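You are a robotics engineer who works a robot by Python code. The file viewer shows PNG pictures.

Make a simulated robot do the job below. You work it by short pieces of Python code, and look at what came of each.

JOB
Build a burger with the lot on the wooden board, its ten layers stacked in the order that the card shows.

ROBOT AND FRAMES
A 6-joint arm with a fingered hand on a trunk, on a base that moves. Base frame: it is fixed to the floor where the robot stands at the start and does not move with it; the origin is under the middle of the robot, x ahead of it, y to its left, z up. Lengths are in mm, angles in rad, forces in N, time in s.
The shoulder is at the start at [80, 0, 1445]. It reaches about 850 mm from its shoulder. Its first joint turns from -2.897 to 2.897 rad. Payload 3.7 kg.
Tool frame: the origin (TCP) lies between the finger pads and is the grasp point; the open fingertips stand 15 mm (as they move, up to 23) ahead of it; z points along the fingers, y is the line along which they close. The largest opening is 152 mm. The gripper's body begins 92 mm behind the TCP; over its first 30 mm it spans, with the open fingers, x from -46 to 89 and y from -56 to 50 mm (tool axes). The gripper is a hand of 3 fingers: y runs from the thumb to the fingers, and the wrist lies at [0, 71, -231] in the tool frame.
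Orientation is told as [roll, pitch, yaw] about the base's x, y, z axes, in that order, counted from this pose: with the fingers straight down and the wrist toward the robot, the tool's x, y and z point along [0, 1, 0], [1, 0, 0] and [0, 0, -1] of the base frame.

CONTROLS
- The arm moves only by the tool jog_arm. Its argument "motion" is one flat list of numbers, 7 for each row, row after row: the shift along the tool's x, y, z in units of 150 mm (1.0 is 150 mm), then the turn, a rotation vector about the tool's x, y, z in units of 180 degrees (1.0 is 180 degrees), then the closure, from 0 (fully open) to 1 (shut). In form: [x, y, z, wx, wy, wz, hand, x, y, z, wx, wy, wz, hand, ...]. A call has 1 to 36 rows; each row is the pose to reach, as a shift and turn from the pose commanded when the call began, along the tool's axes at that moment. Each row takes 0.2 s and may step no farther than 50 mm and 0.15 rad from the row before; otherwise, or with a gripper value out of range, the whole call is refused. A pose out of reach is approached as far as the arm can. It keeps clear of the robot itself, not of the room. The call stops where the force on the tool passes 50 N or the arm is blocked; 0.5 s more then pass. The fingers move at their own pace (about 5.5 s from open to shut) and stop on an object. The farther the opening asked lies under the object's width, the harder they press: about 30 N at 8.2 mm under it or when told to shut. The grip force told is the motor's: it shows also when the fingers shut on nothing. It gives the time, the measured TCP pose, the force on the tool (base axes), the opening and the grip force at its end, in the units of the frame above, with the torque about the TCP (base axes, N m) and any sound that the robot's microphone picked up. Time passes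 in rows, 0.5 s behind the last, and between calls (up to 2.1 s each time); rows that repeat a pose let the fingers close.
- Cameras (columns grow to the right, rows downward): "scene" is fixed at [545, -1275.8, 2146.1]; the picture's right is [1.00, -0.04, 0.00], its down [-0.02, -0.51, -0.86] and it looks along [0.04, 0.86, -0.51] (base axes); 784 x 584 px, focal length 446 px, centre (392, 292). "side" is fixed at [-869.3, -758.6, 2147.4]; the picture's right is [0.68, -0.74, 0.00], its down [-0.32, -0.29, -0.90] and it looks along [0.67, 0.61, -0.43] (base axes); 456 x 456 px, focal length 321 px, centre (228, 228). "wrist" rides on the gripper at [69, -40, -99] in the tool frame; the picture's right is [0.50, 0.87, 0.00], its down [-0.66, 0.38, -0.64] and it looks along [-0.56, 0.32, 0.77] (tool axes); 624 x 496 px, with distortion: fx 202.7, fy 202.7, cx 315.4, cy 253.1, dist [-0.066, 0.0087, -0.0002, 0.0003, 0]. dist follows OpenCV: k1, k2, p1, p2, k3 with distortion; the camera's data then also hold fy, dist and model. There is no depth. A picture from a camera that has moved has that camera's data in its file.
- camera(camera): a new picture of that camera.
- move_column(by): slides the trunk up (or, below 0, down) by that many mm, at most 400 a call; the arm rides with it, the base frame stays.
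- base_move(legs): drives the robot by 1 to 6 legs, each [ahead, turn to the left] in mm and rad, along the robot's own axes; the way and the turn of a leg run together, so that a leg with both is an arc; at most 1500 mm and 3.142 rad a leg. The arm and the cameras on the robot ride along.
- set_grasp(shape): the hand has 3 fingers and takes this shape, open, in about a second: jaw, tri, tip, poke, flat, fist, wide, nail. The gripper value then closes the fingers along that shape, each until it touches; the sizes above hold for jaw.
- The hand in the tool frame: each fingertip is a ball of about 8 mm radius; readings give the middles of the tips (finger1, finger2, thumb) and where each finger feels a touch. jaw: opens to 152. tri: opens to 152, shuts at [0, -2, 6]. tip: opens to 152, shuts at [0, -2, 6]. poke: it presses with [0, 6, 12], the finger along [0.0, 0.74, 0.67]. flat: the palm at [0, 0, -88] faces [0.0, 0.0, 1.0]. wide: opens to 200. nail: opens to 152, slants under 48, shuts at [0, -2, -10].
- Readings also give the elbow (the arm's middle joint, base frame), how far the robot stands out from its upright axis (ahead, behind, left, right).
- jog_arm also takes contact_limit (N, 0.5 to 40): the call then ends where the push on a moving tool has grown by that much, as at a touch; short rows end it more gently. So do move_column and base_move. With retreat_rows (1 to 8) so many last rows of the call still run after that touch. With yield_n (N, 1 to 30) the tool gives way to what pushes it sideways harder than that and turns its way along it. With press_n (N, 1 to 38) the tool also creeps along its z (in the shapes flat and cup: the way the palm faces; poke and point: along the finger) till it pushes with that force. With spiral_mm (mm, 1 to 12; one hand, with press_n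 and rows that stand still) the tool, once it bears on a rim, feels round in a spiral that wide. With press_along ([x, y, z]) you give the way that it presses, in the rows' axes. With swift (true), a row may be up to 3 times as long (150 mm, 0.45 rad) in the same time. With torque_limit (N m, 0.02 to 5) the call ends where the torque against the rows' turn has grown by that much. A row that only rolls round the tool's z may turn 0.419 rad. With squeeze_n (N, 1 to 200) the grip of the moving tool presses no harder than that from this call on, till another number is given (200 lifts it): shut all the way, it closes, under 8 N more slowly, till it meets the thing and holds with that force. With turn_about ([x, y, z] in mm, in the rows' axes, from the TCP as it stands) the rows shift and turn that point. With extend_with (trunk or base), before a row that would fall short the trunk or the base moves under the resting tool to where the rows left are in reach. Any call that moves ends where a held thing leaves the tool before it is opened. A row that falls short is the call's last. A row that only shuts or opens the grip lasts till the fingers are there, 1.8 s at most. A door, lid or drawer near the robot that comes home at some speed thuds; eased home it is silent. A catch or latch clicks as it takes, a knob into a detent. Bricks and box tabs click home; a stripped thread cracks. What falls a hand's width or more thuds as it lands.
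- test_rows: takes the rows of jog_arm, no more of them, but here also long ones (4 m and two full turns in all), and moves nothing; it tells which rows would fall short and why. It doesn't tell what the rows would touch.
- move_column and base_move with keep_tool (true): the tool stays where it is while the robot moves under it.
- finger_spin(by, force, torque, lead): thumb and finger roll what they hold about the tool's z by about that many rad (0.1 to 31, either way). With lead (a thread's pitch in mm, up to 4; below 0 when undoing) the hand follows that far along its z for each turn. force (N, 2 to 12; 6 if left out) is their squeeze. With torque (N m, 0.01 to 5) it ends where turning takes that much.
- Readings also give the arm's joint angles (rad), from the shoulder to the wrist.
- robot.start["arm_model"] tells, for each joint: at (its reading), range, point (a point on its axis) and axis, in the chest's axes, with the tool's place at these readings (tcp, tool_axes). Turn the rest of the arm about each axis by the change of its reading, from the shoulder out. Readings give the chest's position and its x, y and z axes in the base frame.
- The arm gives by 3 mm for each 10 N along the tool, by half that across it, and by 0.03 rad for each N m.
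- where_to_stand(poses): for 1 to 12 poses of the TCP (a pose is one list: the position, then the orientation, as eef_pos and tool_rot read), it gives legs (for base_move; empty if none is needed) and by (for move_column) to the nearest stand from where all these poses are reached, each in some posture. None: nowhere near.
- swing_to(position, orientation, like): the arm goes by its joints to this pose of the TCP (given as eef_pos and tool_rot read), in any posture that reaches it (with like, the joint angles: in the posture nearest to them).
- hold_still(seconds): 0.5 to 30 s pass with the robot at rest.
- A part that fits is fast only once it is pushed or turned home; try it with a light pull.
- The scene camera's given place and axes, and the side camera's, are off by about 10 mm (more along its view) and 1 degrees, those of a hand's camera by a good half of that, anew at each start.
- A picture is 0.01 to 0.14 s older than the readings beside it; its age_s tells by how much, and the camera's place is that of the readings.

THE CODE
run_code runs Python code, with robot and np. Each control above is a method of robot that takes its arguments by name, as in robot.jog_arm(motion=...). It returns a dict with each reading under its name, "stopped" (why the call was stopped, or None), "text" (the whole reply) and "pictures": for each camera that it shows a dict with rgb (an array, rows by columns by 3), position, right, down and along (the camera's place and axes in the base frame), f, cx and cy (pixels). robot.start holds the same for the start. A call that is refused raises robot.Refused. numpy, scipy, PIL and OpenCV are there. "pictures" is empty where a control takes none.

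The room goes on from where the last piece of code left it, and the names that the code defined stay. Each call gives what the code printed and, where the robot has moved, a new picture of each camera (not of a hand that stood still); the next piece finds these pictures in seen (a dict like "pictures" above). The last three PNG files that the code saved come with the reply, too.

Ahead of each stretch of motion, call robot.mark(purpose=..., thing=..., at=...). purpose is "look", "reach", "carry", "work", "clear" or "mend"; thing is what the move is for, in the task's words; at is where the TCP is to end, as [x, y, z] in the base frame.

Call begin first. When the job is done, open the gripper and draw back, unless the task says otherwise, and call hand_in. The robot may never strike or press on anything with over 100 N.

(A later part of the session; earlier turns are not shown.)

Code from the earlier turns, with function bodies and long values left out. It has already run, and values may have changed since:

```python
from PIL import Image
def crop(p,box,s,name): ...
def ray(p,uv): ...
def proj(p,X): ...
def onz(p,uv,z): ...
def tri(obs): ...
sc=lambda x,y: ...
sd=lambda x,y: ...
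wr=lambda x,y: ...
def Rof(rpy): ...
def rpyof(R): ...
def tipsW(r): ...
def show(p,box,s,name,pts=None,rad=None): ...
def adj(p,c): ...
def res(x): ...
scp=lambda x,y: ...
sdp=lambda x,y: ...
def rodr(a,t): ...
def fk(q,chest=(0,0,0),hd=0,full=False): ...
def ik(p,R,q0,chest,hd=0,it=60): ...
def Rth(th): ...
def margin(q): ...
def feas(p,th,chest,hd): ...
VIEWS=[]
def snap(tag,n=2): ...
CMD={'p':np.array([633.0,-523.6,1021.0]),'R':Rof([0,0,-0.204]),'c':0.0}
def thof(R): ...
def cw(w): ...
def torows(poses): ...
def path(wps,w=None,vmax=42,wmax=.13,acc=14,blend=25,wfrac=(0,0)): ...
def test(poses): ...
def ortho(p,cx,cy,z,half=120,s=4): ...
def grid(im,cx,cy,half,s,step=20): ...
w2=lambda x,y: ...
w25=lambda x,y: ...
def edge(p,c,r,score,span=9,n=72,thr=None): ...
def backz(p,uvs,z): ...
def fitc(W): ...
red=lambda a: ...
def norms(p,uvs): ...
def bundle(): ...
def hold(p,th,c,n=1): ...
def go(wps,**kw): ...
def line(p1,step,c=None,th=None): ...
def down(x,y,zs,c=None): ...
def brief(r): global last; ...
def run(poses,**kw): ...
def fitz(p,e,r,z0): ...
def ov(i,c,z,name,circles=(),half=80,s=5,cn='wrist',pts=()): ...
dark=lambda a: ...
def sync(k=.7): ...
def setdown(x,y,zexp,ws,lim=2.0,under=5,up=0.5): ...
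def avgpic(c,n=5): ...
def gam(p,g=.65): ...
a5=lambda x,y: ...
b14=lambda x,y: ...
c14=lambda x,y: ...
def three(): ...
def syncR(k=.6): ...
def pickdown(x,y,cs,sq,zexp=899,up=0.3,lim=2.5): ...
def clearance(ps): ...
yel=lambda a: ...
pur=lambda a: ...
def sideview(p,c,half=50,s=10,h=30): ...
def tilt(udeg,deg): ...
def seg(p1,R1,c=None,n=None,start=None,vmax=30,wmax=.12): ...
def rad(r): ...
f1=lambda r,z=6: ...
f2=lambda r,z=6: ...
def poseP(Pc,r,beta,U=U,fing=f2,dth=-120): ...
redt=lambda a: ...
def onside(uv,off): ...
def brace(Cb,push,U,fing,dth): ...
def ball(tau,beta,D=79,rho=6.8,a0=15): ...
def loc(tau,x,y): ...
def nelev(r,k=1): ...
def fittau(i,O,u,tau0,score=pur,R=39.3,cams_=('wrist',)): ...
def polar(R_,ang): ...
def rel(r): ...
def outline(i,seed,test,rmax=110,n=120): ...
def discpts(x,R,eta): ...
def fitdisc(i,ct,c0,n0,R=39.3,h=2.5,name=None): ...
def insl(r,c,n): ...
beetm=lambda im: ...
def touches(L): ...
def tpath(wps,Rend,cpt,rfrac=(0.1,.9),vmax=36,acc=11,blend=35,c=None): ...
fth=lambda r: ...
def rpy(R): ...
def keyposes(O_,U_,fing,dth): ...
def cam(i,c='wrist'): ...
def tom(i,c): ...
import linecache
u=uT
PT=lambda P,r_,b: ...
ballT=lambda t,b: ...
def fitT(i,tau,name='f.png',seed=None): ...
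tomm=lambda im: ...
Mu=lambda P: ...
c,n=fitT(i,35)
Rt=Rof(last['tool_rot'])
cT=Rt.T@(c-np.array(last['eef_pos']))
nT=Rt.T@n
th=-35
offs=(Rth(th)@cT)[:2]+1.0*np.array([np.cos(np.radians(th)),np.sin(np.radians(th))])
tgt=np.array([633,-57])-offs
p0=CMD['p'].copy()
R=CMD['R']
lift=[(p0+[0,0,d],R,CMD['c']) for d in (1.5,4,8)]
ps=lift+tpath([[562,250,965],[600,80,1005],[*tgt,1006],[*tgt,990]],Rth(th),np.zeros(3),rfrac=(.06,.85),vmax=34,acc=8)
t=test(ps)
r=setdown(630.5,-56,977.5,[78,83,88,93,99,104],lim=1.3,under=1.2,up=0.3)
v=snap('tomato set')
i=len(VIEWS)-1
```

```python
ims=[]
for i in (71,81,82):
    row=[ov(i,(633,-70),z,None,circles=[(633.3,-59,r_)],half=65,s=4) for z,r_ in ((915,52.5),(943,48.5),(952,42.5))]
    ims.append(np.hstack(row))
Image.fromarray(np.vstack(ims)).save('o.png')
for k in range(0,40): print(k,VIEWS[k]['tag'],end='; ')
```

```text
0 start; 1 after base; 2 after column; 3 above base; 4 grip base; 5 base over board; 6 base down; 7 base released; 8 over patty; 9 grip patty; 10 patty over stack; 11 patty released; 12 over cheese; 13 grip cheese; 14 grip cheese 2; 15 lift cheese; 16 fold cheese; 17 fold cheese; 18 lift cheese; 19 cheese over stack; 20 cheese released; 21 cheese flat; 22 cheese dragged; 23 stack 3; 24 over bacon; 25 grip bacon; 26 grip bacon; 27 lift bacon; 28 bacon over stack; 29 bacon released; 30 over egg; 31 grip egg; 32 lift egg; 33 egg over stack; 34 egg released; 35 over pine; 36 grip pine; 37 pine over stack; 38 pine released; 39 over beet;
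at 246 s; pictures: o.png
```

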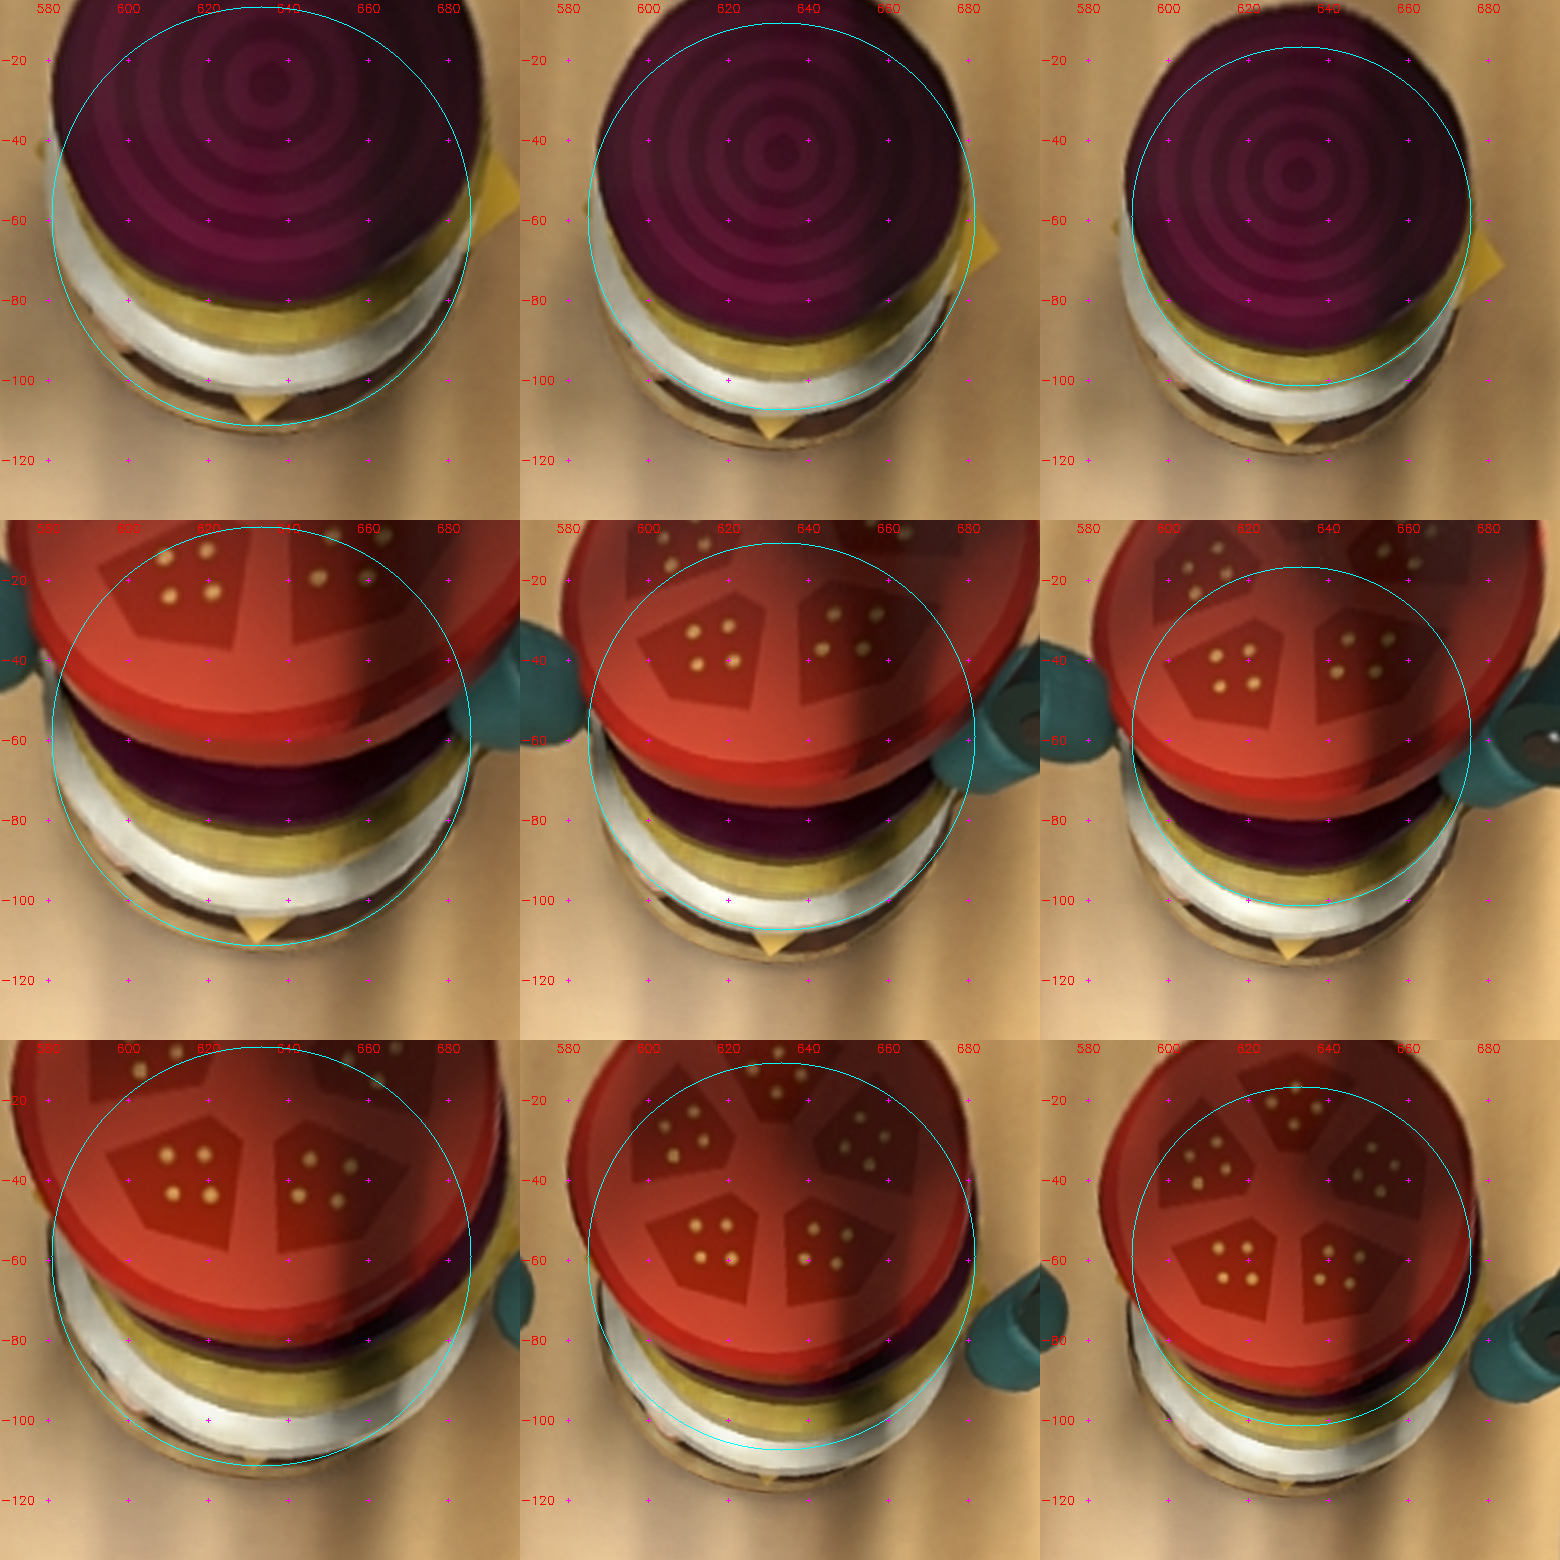

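```python
ims=[ov(i,(728,278),886,None,circles=[(728,279,48)],half=80,s=4) for i in (72,78,80)]
Image.fromarray(np.hstack(ims)).save('o.png')
ims=[np.asarray(VIEWS[k]['wrist']['rgb'])[150:330,215:415] for k in (13,14,16,17,18,19,20,21)]
Image.fromarray(np.vstack([np.hstack(ims[:4]),np.hstack(ims[4:])])).resize((1600,720),Image.BICUBIC).save('w.png')
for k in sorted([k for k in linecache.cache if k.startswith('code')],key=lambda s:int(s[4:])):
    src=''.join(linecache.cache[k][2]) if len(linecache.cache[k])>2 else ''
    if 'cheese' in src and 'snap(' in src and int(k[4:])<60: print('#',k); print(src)
for k in range(12,23):
    L=VIEWS[k]['r']; print(k,VIEWS[k]['tag'],L['eef_pos'],L['width'],L['grip_force'],L['ft_force'],touches(L))
```

```text
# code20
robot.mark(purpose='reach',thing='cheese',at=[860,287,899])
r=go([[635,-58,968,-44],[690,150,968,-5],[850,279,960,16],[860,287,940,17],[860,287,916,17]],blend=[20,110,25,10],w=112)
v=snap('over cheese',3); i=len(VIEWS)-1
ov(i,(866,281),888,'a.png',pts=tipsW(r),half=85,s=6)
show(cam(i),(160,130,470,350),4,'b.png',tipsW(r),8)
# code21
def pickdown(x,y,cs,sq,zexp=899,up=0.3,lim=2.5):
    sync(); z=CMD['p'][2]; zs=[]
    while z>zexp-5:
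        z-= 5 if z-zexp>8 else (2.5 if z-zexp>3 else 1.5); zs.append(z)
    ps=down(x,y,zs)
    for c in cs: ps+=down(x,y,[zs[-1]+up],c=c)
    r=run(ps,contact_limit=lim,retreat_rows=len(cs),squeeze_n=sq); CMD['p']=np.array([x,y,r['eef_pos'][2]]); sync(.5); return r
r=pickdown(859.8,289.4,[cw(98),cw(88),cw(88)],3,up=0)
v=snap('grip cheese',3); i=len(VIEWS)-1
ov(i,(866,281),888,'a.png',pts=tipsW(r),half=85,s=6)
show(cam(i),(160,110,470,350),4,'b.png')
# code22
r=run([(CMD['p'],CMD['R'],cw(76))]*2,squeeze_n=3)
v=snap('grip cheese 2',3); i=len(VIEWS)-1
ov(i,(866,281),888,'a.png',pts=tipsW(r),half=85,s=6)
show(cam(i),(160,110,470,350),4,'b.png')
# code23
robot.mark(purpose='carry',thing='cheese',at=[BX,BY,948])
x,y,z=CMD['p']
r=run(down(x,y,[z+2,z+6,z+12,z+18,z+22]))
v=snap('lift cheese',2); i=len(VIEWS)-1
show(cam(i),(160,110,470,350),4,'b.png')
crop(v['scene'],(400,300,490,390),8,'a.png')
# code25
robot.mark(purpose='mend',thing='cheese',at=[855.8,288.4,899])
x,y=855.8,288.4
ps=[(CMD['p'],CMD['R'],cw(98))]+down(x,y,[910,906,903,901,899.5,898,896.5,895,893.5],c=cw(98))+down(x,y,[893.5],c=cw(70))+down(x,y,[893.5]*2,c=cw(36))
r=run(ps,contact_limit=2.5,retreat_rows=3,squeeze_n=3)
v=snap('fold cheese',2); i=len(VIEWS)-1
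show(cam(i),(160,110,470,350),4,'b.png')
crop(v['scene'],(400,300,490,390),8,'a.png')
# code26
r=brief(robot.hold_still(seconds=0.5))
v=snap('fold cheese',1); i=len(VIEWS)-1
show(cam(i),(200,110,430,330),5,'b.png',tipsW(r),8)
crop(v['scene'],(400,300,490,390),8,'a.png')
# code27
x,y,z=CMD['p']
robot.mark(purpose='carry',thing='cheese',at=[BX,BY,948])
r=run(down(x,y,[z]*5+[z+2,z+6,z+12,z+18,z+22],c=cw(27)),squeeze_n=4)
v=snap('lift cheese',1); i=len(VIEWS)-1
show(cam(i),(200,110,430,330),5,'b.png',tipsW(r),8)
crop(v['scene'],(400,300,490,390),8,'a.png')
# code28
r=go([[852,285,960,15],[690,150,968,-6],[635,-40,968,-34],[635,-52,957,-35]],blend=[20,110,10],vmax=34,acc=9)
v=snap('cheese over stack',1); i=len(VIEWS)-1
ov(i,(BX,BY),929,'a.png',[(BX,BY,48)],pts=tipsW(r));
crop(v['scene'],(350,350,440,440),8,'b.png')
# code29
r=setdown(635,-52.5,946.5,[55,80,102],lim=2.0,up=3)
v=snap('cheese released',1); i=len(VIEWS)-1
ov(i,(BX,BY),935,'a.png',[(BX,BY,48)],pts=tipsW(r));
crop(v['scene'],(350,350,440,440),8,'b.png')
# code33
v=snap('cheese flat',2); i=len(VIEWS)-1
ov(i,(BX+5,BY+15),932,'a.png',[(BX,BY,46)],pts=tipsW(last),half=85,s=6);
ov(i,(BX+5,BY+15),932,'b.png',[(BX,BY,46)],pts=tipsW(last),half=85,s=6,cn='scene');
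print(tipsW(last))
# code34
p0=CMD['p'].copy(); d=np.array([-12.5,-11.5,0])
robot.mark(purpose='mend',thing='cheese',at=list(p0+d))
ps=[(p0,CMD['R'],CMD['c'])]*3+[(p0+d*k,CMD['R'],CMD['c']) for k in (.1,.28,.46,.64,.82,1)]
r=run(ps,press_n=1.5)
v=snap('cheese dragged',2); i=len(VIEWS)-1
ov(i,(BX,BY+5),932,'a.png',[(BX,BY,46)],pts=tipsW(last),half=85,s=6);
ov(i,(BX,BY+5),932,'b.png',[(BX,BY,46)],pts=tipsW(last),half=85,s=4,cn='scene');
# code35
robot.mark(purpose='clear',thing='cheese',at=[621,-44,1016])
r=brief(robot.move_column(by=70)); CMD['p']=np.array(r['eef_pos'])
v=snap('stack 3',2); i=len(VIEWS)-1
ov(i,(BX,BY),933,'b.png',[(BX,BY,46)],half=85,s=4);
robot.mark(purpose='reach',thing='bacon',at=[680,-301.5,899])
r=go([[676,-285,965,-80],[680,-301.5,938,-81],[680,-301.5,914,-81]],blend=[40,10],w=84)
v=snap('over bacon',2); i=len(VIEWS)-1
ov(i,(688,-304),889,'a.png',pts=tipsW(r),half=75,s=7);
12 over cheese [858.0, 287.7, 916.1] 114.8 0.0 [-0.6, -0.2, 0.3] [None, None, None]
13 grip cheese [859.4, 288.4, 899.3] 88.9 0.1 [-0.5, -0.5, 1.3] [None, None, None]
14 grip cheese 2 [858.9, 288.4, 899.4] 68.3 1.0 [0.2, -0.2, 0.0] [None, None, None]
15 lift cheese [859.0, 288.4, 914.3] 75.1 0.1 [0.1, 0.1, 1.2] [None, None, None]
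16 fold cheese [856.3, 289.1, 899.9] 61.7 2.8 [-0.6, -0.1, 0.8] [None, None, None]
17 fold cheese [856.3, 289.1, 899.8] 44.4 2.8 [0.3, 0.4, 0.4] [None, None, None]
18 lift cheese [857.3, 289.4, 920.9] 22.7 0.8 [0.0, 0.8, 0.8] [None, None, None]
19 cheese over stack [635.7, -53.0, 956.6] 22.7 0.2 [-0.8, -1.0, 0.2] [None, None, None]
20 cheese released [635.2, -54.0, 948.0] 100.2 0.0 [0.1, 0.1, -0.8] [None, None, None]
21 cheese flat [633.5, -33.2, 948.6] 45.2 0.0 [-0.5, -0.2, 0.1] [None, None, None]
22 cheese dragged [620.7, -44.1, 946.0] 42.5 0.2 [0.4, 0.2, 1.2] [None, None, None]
at 246 s; pictures: o.png, w.png
```

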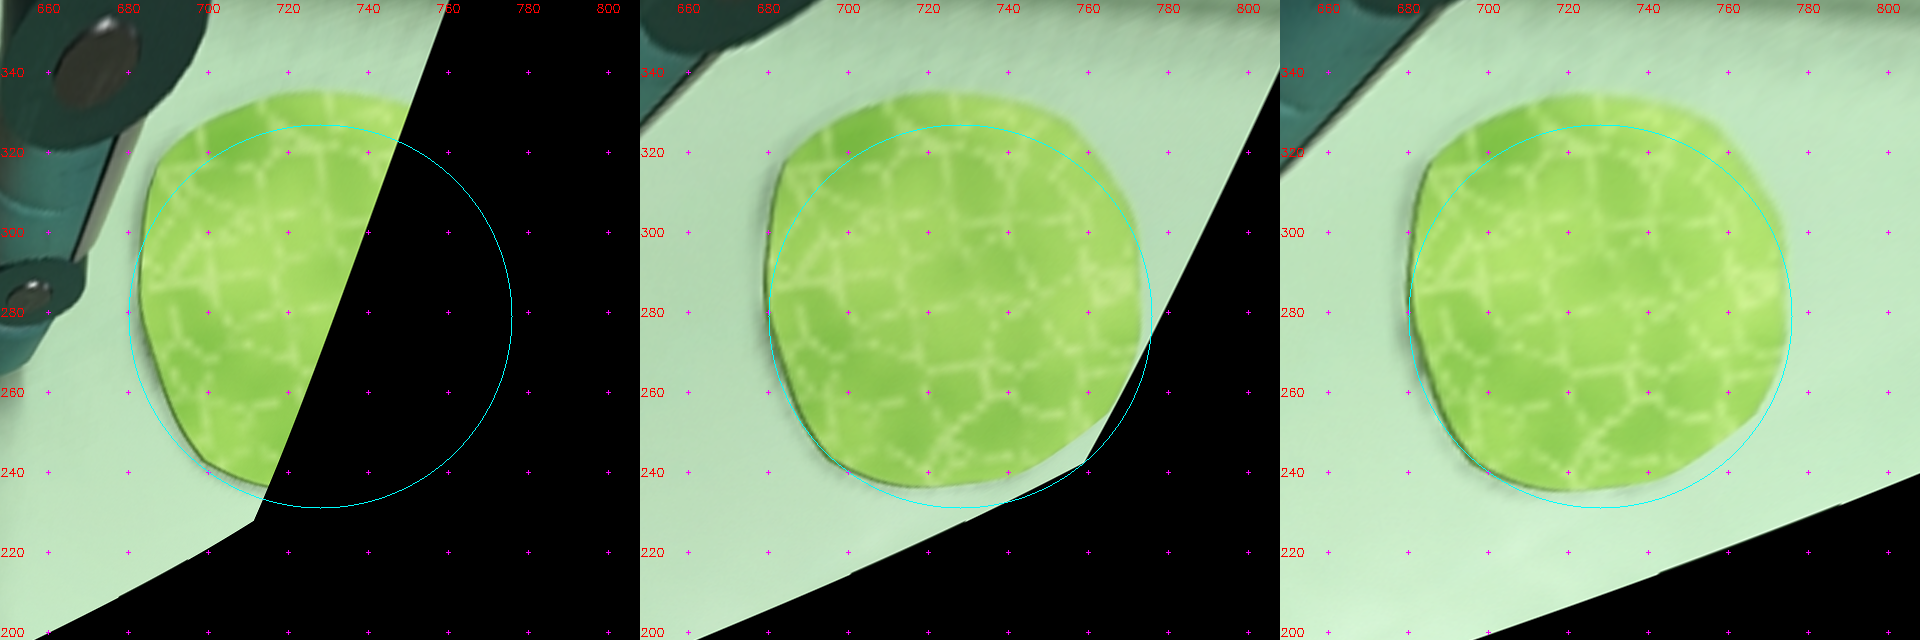

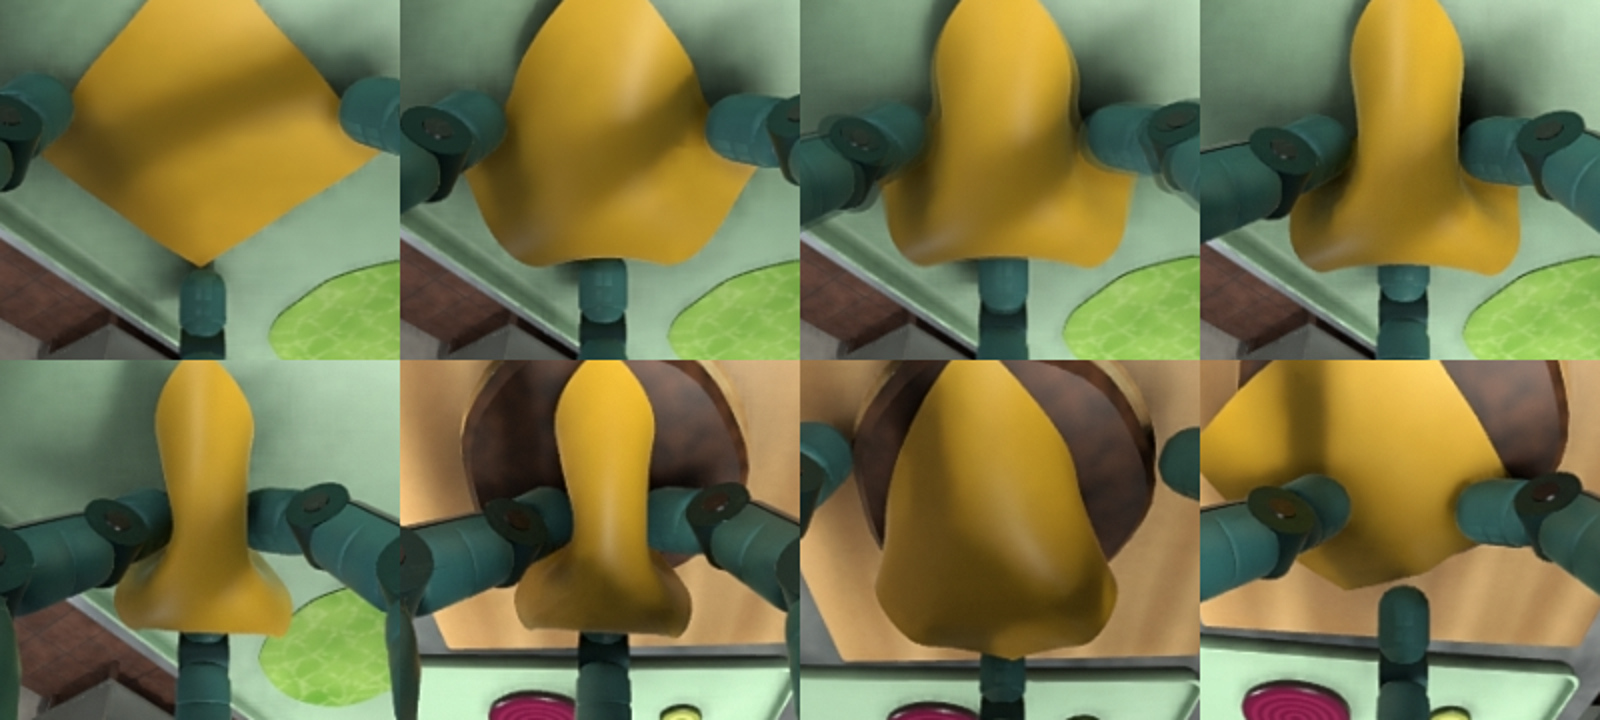

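```python
CMD['p']=np.array([630,-57,978.]); 
robot.mark(purpose='reach',thing='lettuce',at=[727,285,899])
wps=[[630,-57,1012,-35],[668,110,1000,-15],[727,285,945,8],[727,285,915,8]]
ps=path(wps,w=100,blend=[12,70,22]); print(clearance(ps)); print([p.round(0).tolist() for p,_,_ in ps[:5]])
r=go(wps,w=100,blend=[12,70,22])
v=snap('over lettuce',3); i=len(VIEWS)-1
ov(i,(727,285),886,'o.png',circles=[(727,285,48)],pts=tipsW(r),half=85,s=6);
crop(v['scene'],(350,350,440,440),8,'b.png')
```

```text
(76.9, 6, 15)
[[630.0, -57.0, 987.0], [631.0, -54.0, 1009.0], [637.0, -26.0, 1010.0], [644.0, 6.0, 1007.0], [652.0, 38.0, 1005.0]]
{'stopped': None, 't': 248.9, 'eef_pos': [727.1, 284.8, 913.6], 'tool_rot': [0.003, -0.003, -3.002], 'ft_force': [0.6, 0.8, 0.0], 'torque': [0.0, 0.03, 0.01], 'width': 101.6, 'grip_force': 0.1, 'fingertips': [[51.5, 29.2, 5.9], [-51.2, 29.3, 5.3], [-0.5, -57.8, 6.4]], 'joint angles': [-1.045, 0.408, 0.0, 1.171, -0.496, -1.07, -2.311], 'chest position': [292.9, -28.4, 1476.6]}
rows 15 err [ 0.1 -0.2 -1.4]
view 83 over lettuce
at 249 s; pictures: scene, wrist, side, o.png, b.png
```

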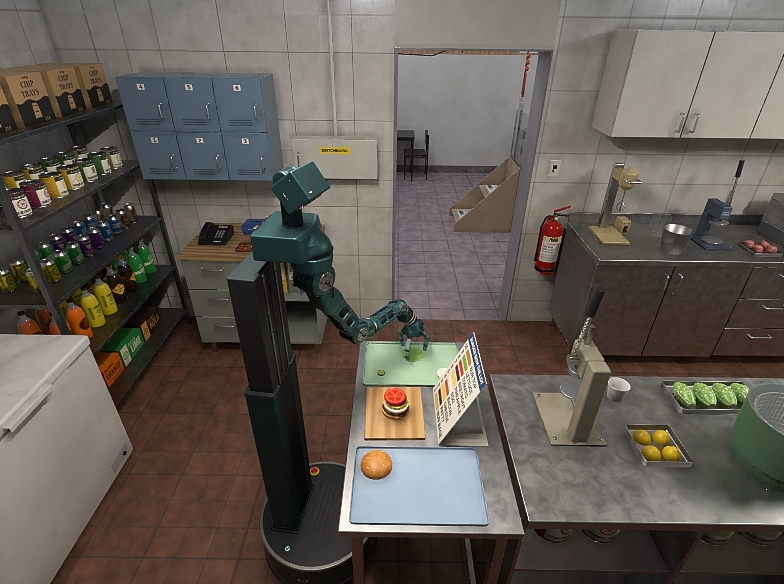

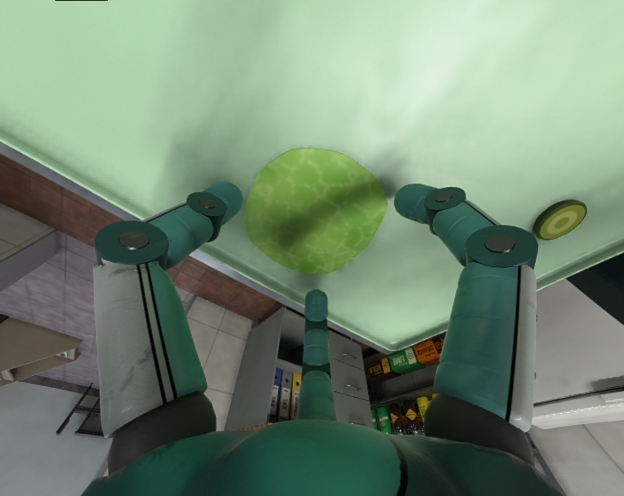

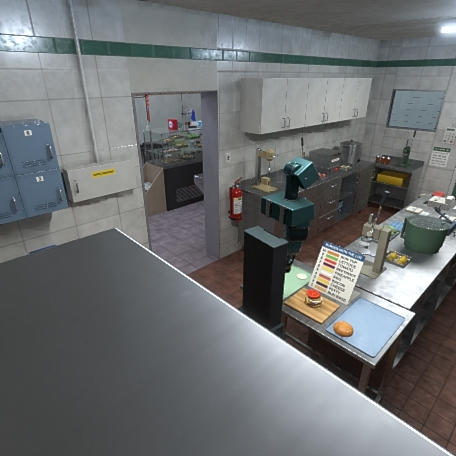

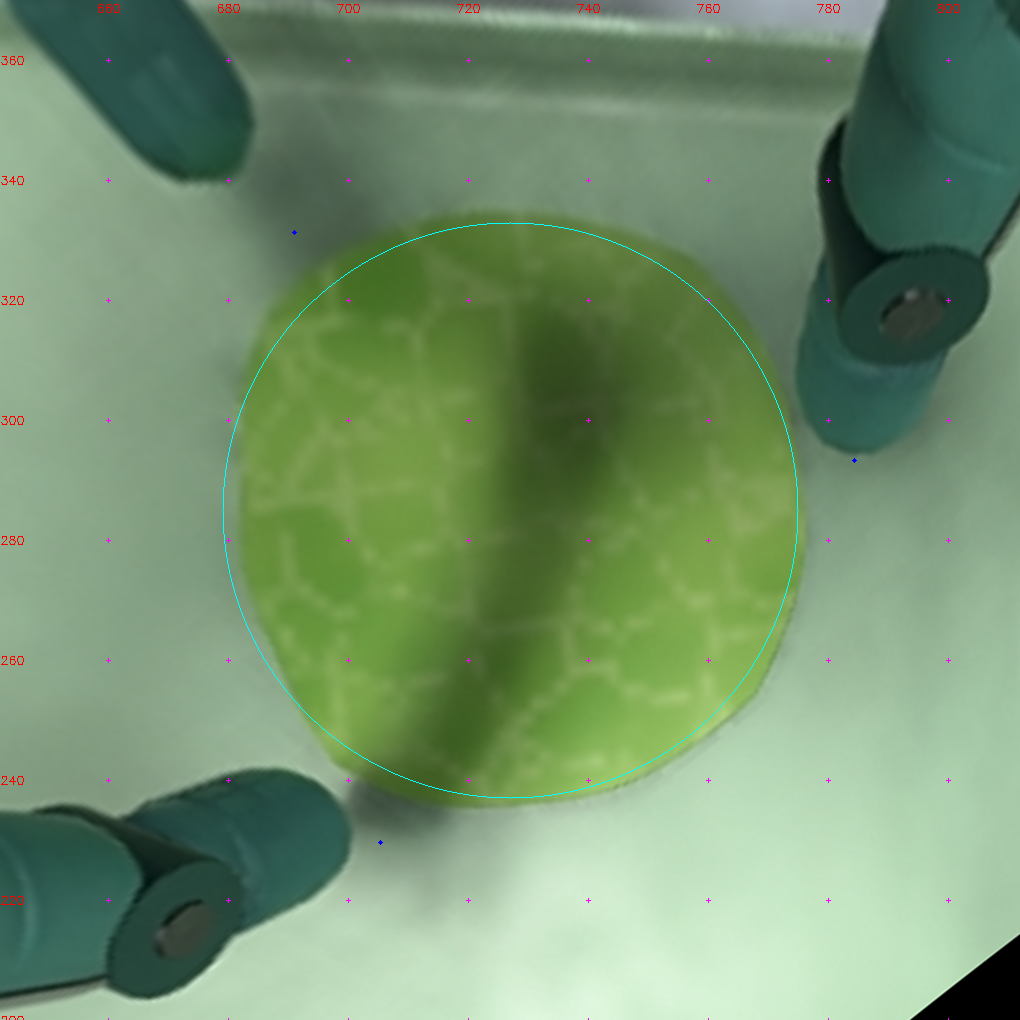

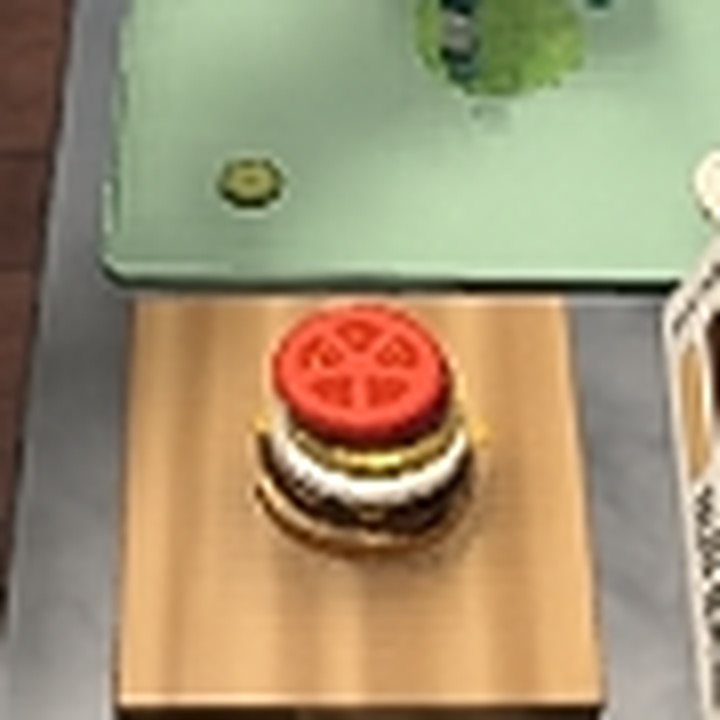

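```python
robot.mark(purpose='reach',thing='lettuce',at=[726.5,285,899.3])
r=pickdown(726.5,285,[cw(88),cw(64)],4,up=0); print(touches(r),rad(r))
v=snap('gather lettuce',1); i=len(VIEWS)-1
Image.fromarray(v['wrist']['rgb'][110:350,170:460]).resize((1160,960),Image.BICUBIC).save('w.png')
crop(v['scene'],(370,300,460,390),8,'b.png')
```

```text
{'stopped': None, 't': 252.2, 'eef_pos': [726.6, 284.7, 899.5], 'tool_rot': [0.001, -0.003, -3.003], 'ft_force': [0.1, -1.4, -0.1], 'torque': [-0.02, 0.0, -0.02], 'width': 66.4, 'grip_force': 3.8, 'fingertips': [[33.6, 18.8, 5.1], [-31.8, 17.8, 4.3], [-0.1, -42.1, 5.5]], 'joint angles': [-1.047, 0.417, 0.0, 1.101, -0.513, -1.016, -2.274], 'a touch in row 7; it went on from row 10': '', 'chest position': [293.2, -28.0, 1476.6]}
rows 11 err [ 0.1  -0.3   6.98]
[None, None, None] [38.5 36.4 42.1]
view 84 gather lettuce
at 253 s; pictures: scene, wrist, side, w.png, b.png
```

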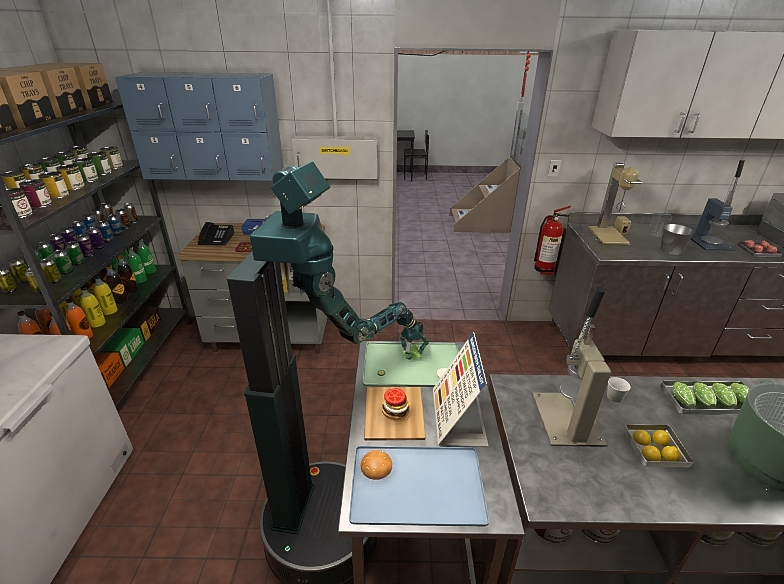

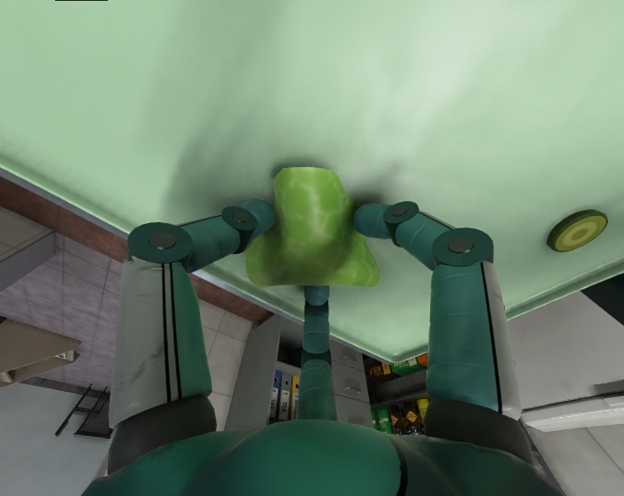

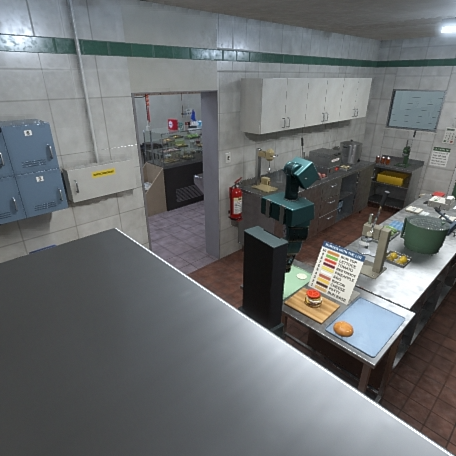

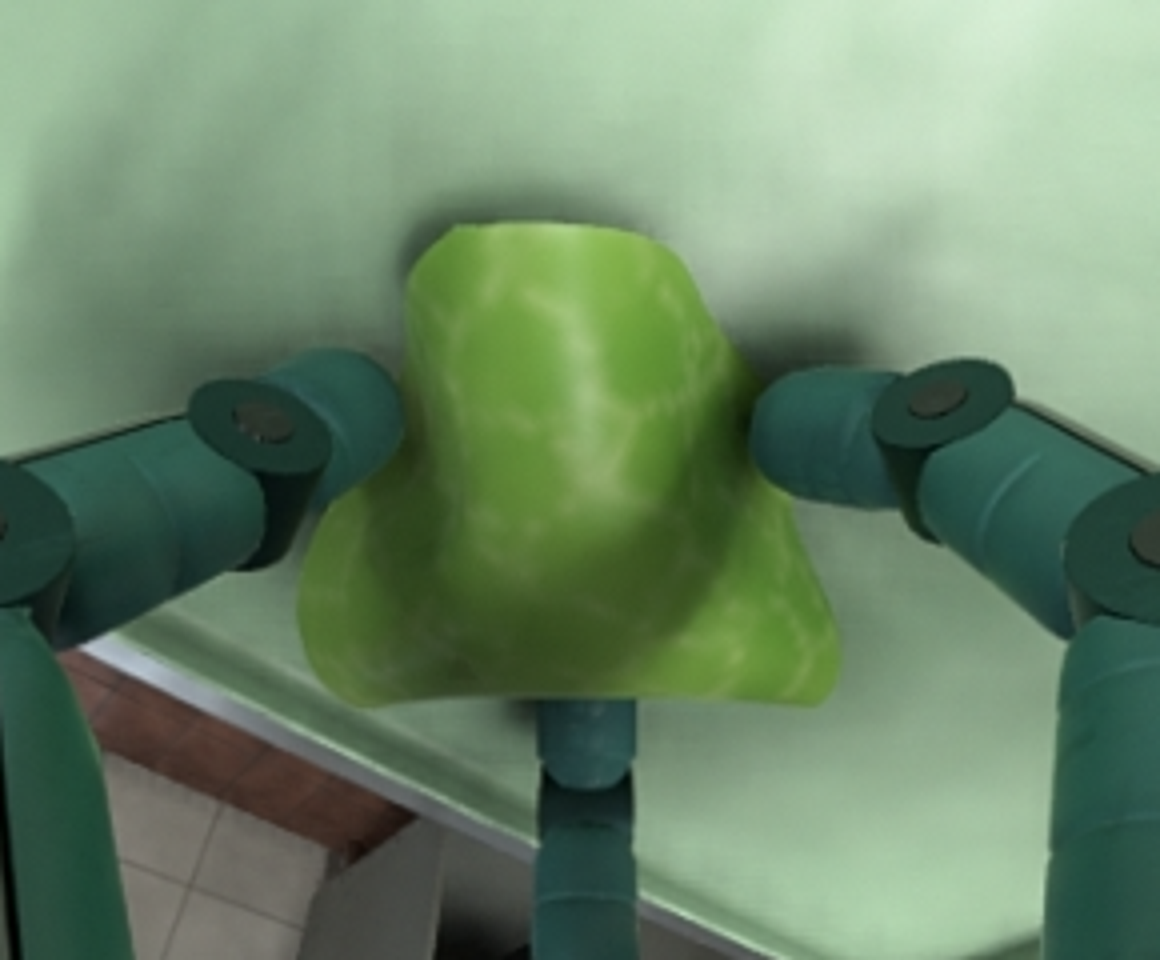

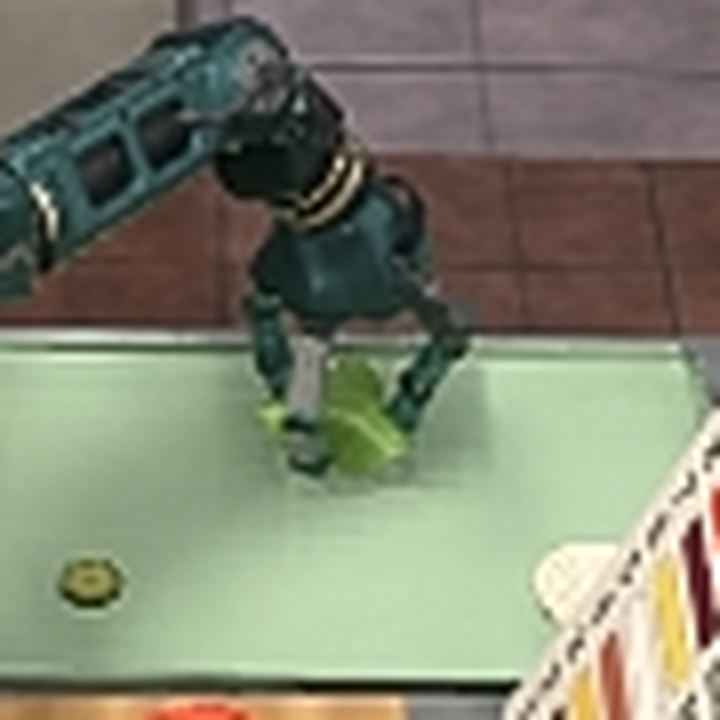

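```python
x,y,z=CMD['p']
robot.mark(purpose='carry',thing='lettuce',at=[633,-58,996])
ps=[(CMD['p'],CMD['R'],cw(28))]*4+down(x,y,[z+1.5,z+5,z+11,z+18],c=cw(28))
r=run(ps,squeeze_n=4); print(touches(r),rad(r))
v=snap('lift lettuce',1); i=len(VIEWS)-1
Image.fromarray(v['wrist']['rgb'][110:350,170:460]).resize((1160,960),Image.BICUBIC).save('w.png')
crop(v['scene'],(370,300,460,390),8,'b.png')
```

```text
{'stopped': None, 't': 254.8, 'eef_pos': [726.0, 283.1, 916.2], 'tool_rot': [0.001, -0.003, -3.003], 'ft_force': [-0.3, 0.0, -0.7], 'torque': [0.03, -0.01, 0.03], 'width': 32.2, 'grip_force': 4.3, 'fingertips': [[16.5, 8.6, 4.4], [-15.3, 9.5, 3.4], [-0.3, -22.6, 5.4]], 'joint angles': [-1.045, 0.401, 0.0, 1.192, -0.492, -1.082, -2.316], 'chest position': [293.0, -28.2, 1476.6]}
rows 8 err [-0.55 -1.75 -1.3 ]
[None, None, None] [18.6 18.  22.6]
view 85 lift lettuce
at 255 s; pictures: scene, wrist, side, w.png, b.png
```

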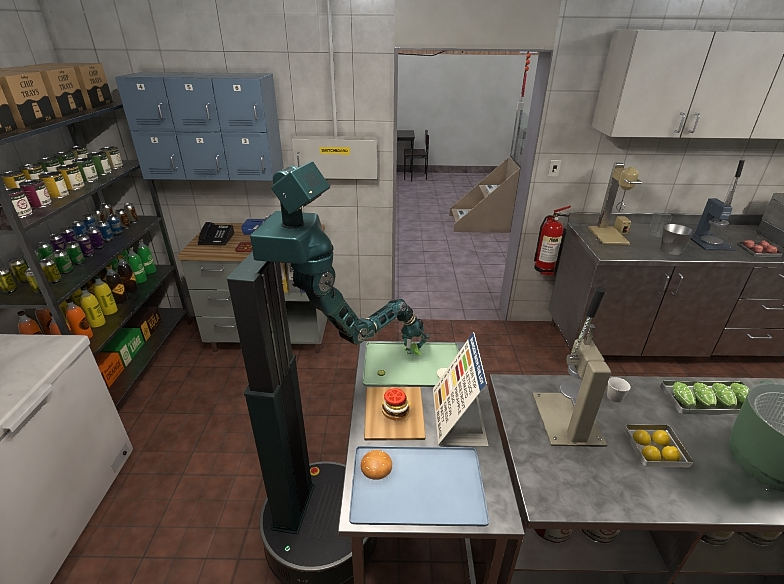

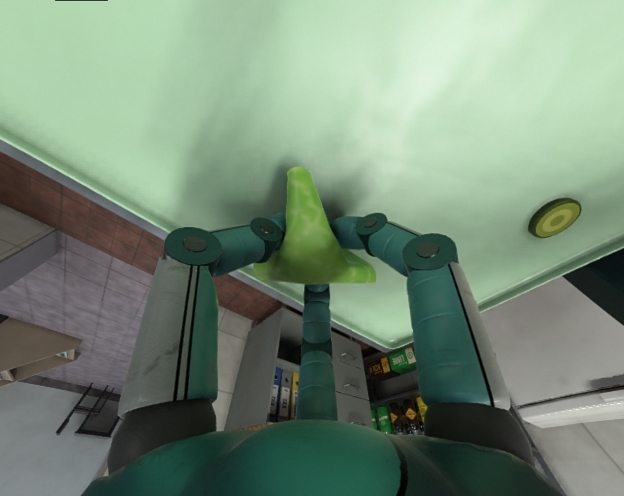

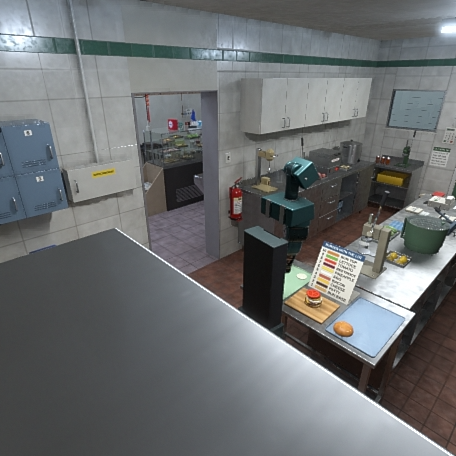

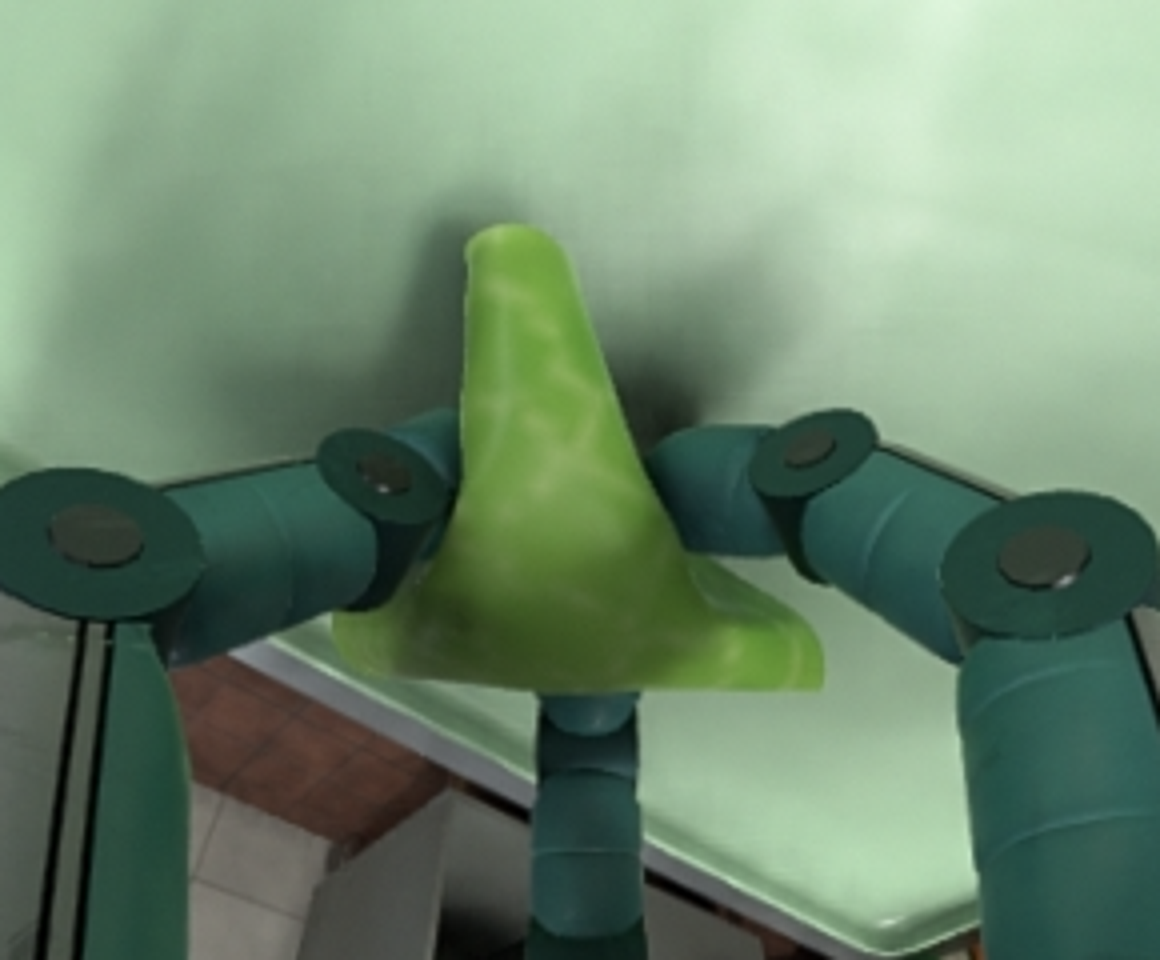

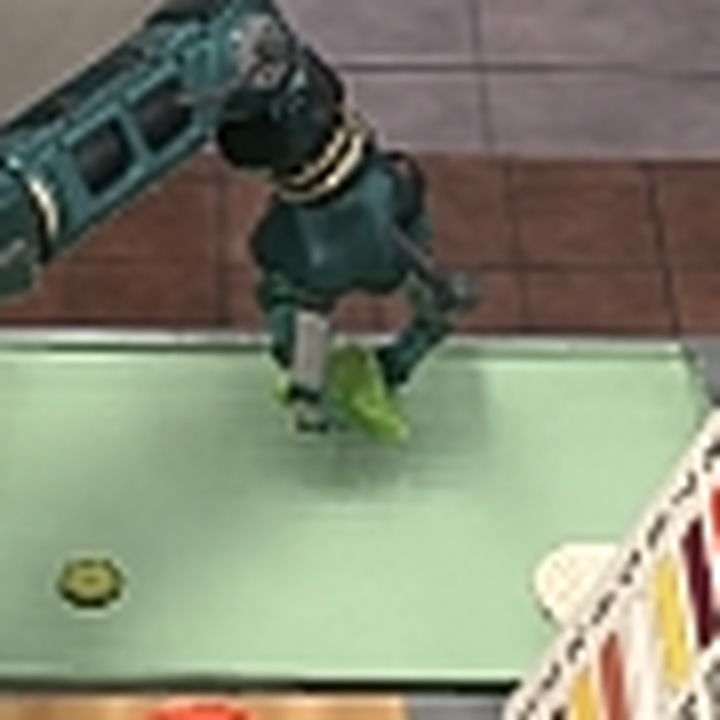

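```python
sync(.5)
robot.mark(purpose='carry',thing='lettuce',at=[633,-58,989])
r=go([[724,275,985,6],[672,110,1014,-15],[633,-58,1016,-35],[633,-58,1000,-35]],blend=[30,70,12],vmax=36,acc=10); print(rad(r))
v=snap('lettuce over stack',1); i=len(VIEWS)-1
ov(i,(633,-58),971.5,'o.png',circles=[(633,-58,39.5)],pts=tipsW(r));
crop(v['scene'],(350,350,440,440),8,'b.png')
```

```text
{'stopped': None, 't': 259.1, 'eef_pos': [634.3, -58.1, 999.9], 'tool_rot': [0.004, -0.003, 2.527], 'ft_force': [-0.1, 0.7, 0.0], 'torque': [0.01, 0.0, -0.01], 'width': 26.6, 'grip_force': 0.5, 'fingertips': [[15.7, 9.1, 5.2], [-15.5, 8.7, 5.3], [0.0, -22.5, 6.1]], 'joint angles': [-0.34, -0.22, 0.0, 2.29, -0.456, -1.527, -2.501], 'chest position': [293.1, -28.1, 1476.6]}
rows 17 err [ 1.3 -0.1 -0.1]
[18.1 17.8 22.5]
view 86 lettuce over stack
at 259 s; pictures: scene, wrist, side, o.png, b.png
```

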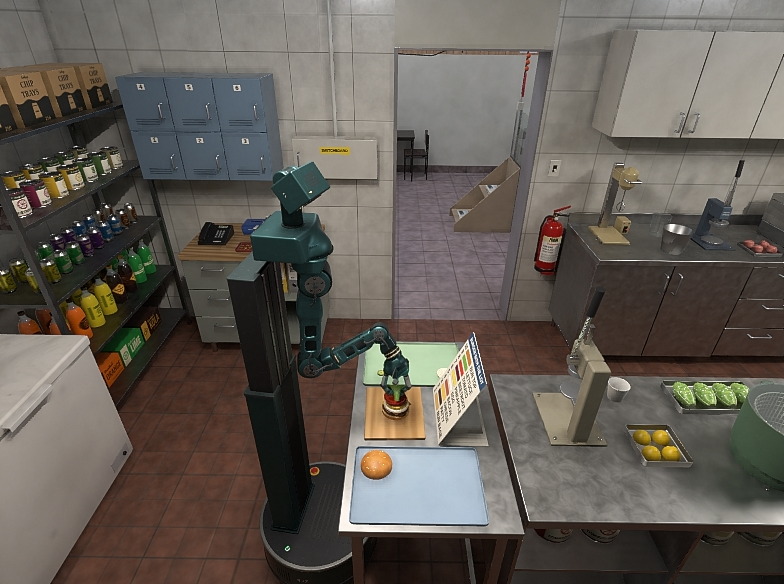

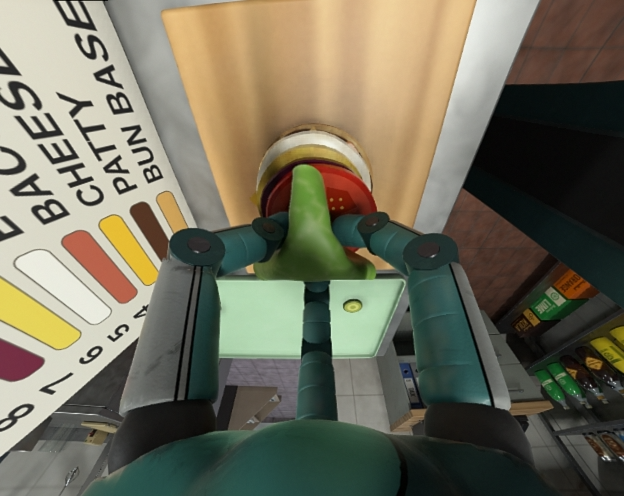

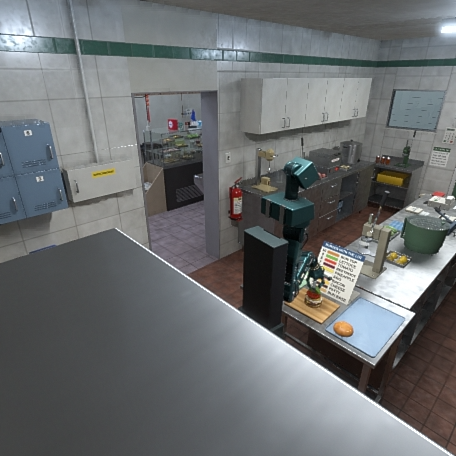

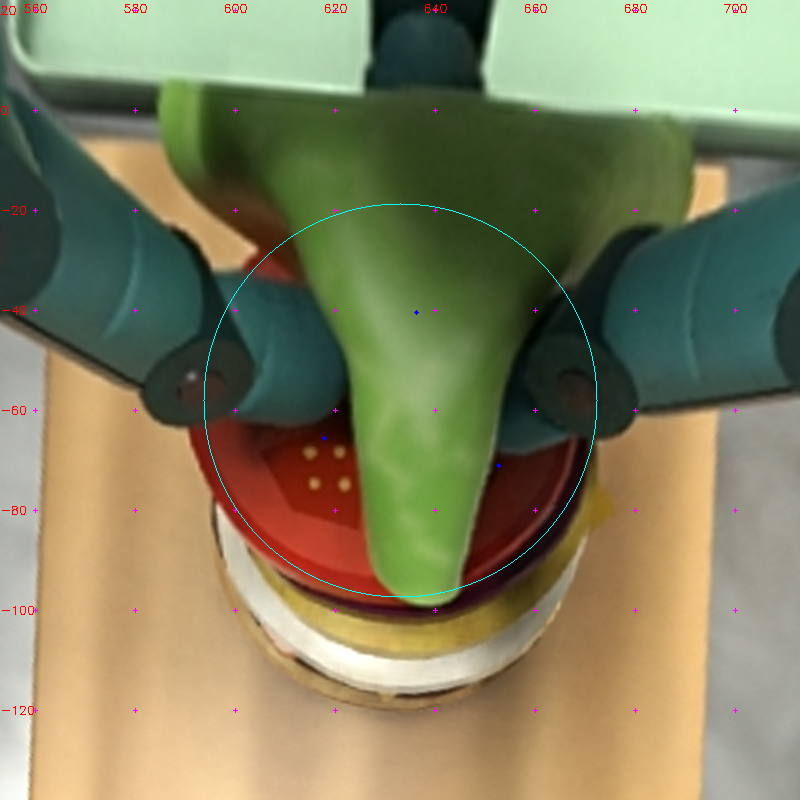

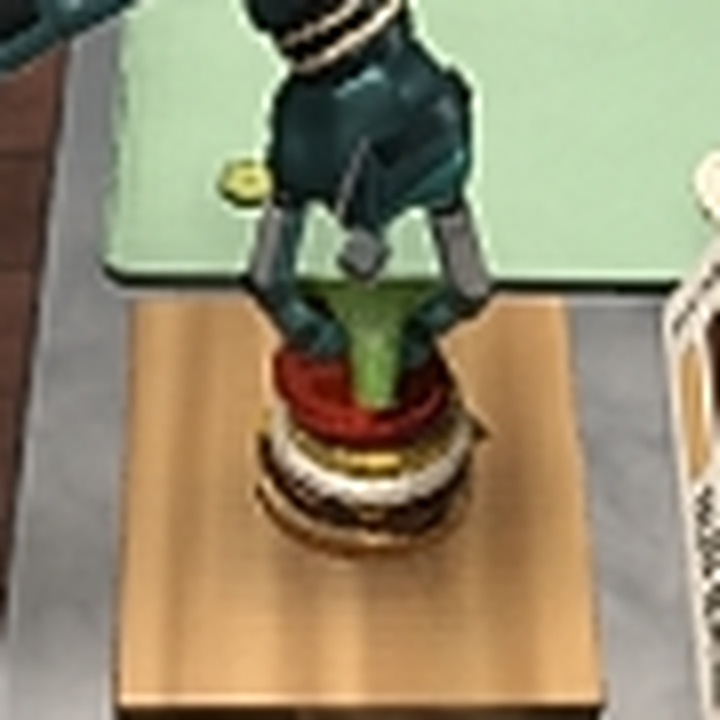

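```python
sync(.6)
robot.mark(purpose='carry',thing='lettuce',at=[632,-57.5,994])
ps=down(632.6,-57.7,[996.5])+down(632,-57.5,[994])+[(np.array([632,-57.5,994.]),CMD['R'],cw(w)) for w in (42,56,68,80,92,106)]
r=run(ps); print(rad(r))
v=snap('lettuce released',2); i=len(VIEWS)-1
ov(i,(633,-58),974.5,'o.png',circles=[(633,-58,48.5)],pts=tipsW(r));
crop(v['scene'],(350,350,440,440),8,'b.png')
```

```text
{'stopped': None, 't': 263.4, 'eef_pos': [631.4, -57.9, 994.1], 'tool_rot': [0.004, -0.003, 2.527], 'ft_force': [-0.7, -1.0, -0.3], 'mean force': [0.0, 0.13, -0.06], 'torque': [0.03, -0.01, -0.01], 'width': 103.5, 'grip_force': 0.0, 'fingertips': [[52.5, 30.1, 6.1], [-53.1, 29.4, 6.7], [0.3, -61.1, 5.7]], 'joint angles': [-0.346, -0.232, 0.0, 2.278, -0.459, -1.506, -2.485], 'chest position': [293.0, -28.2, 1476.6]}
rows 8 err [-0.6 -0.4  0.1]
[60.5 60.7 61.1]
view 87 lettuce released
at 263 s; pictures: scene, wrist, side, o.png, b.png
```

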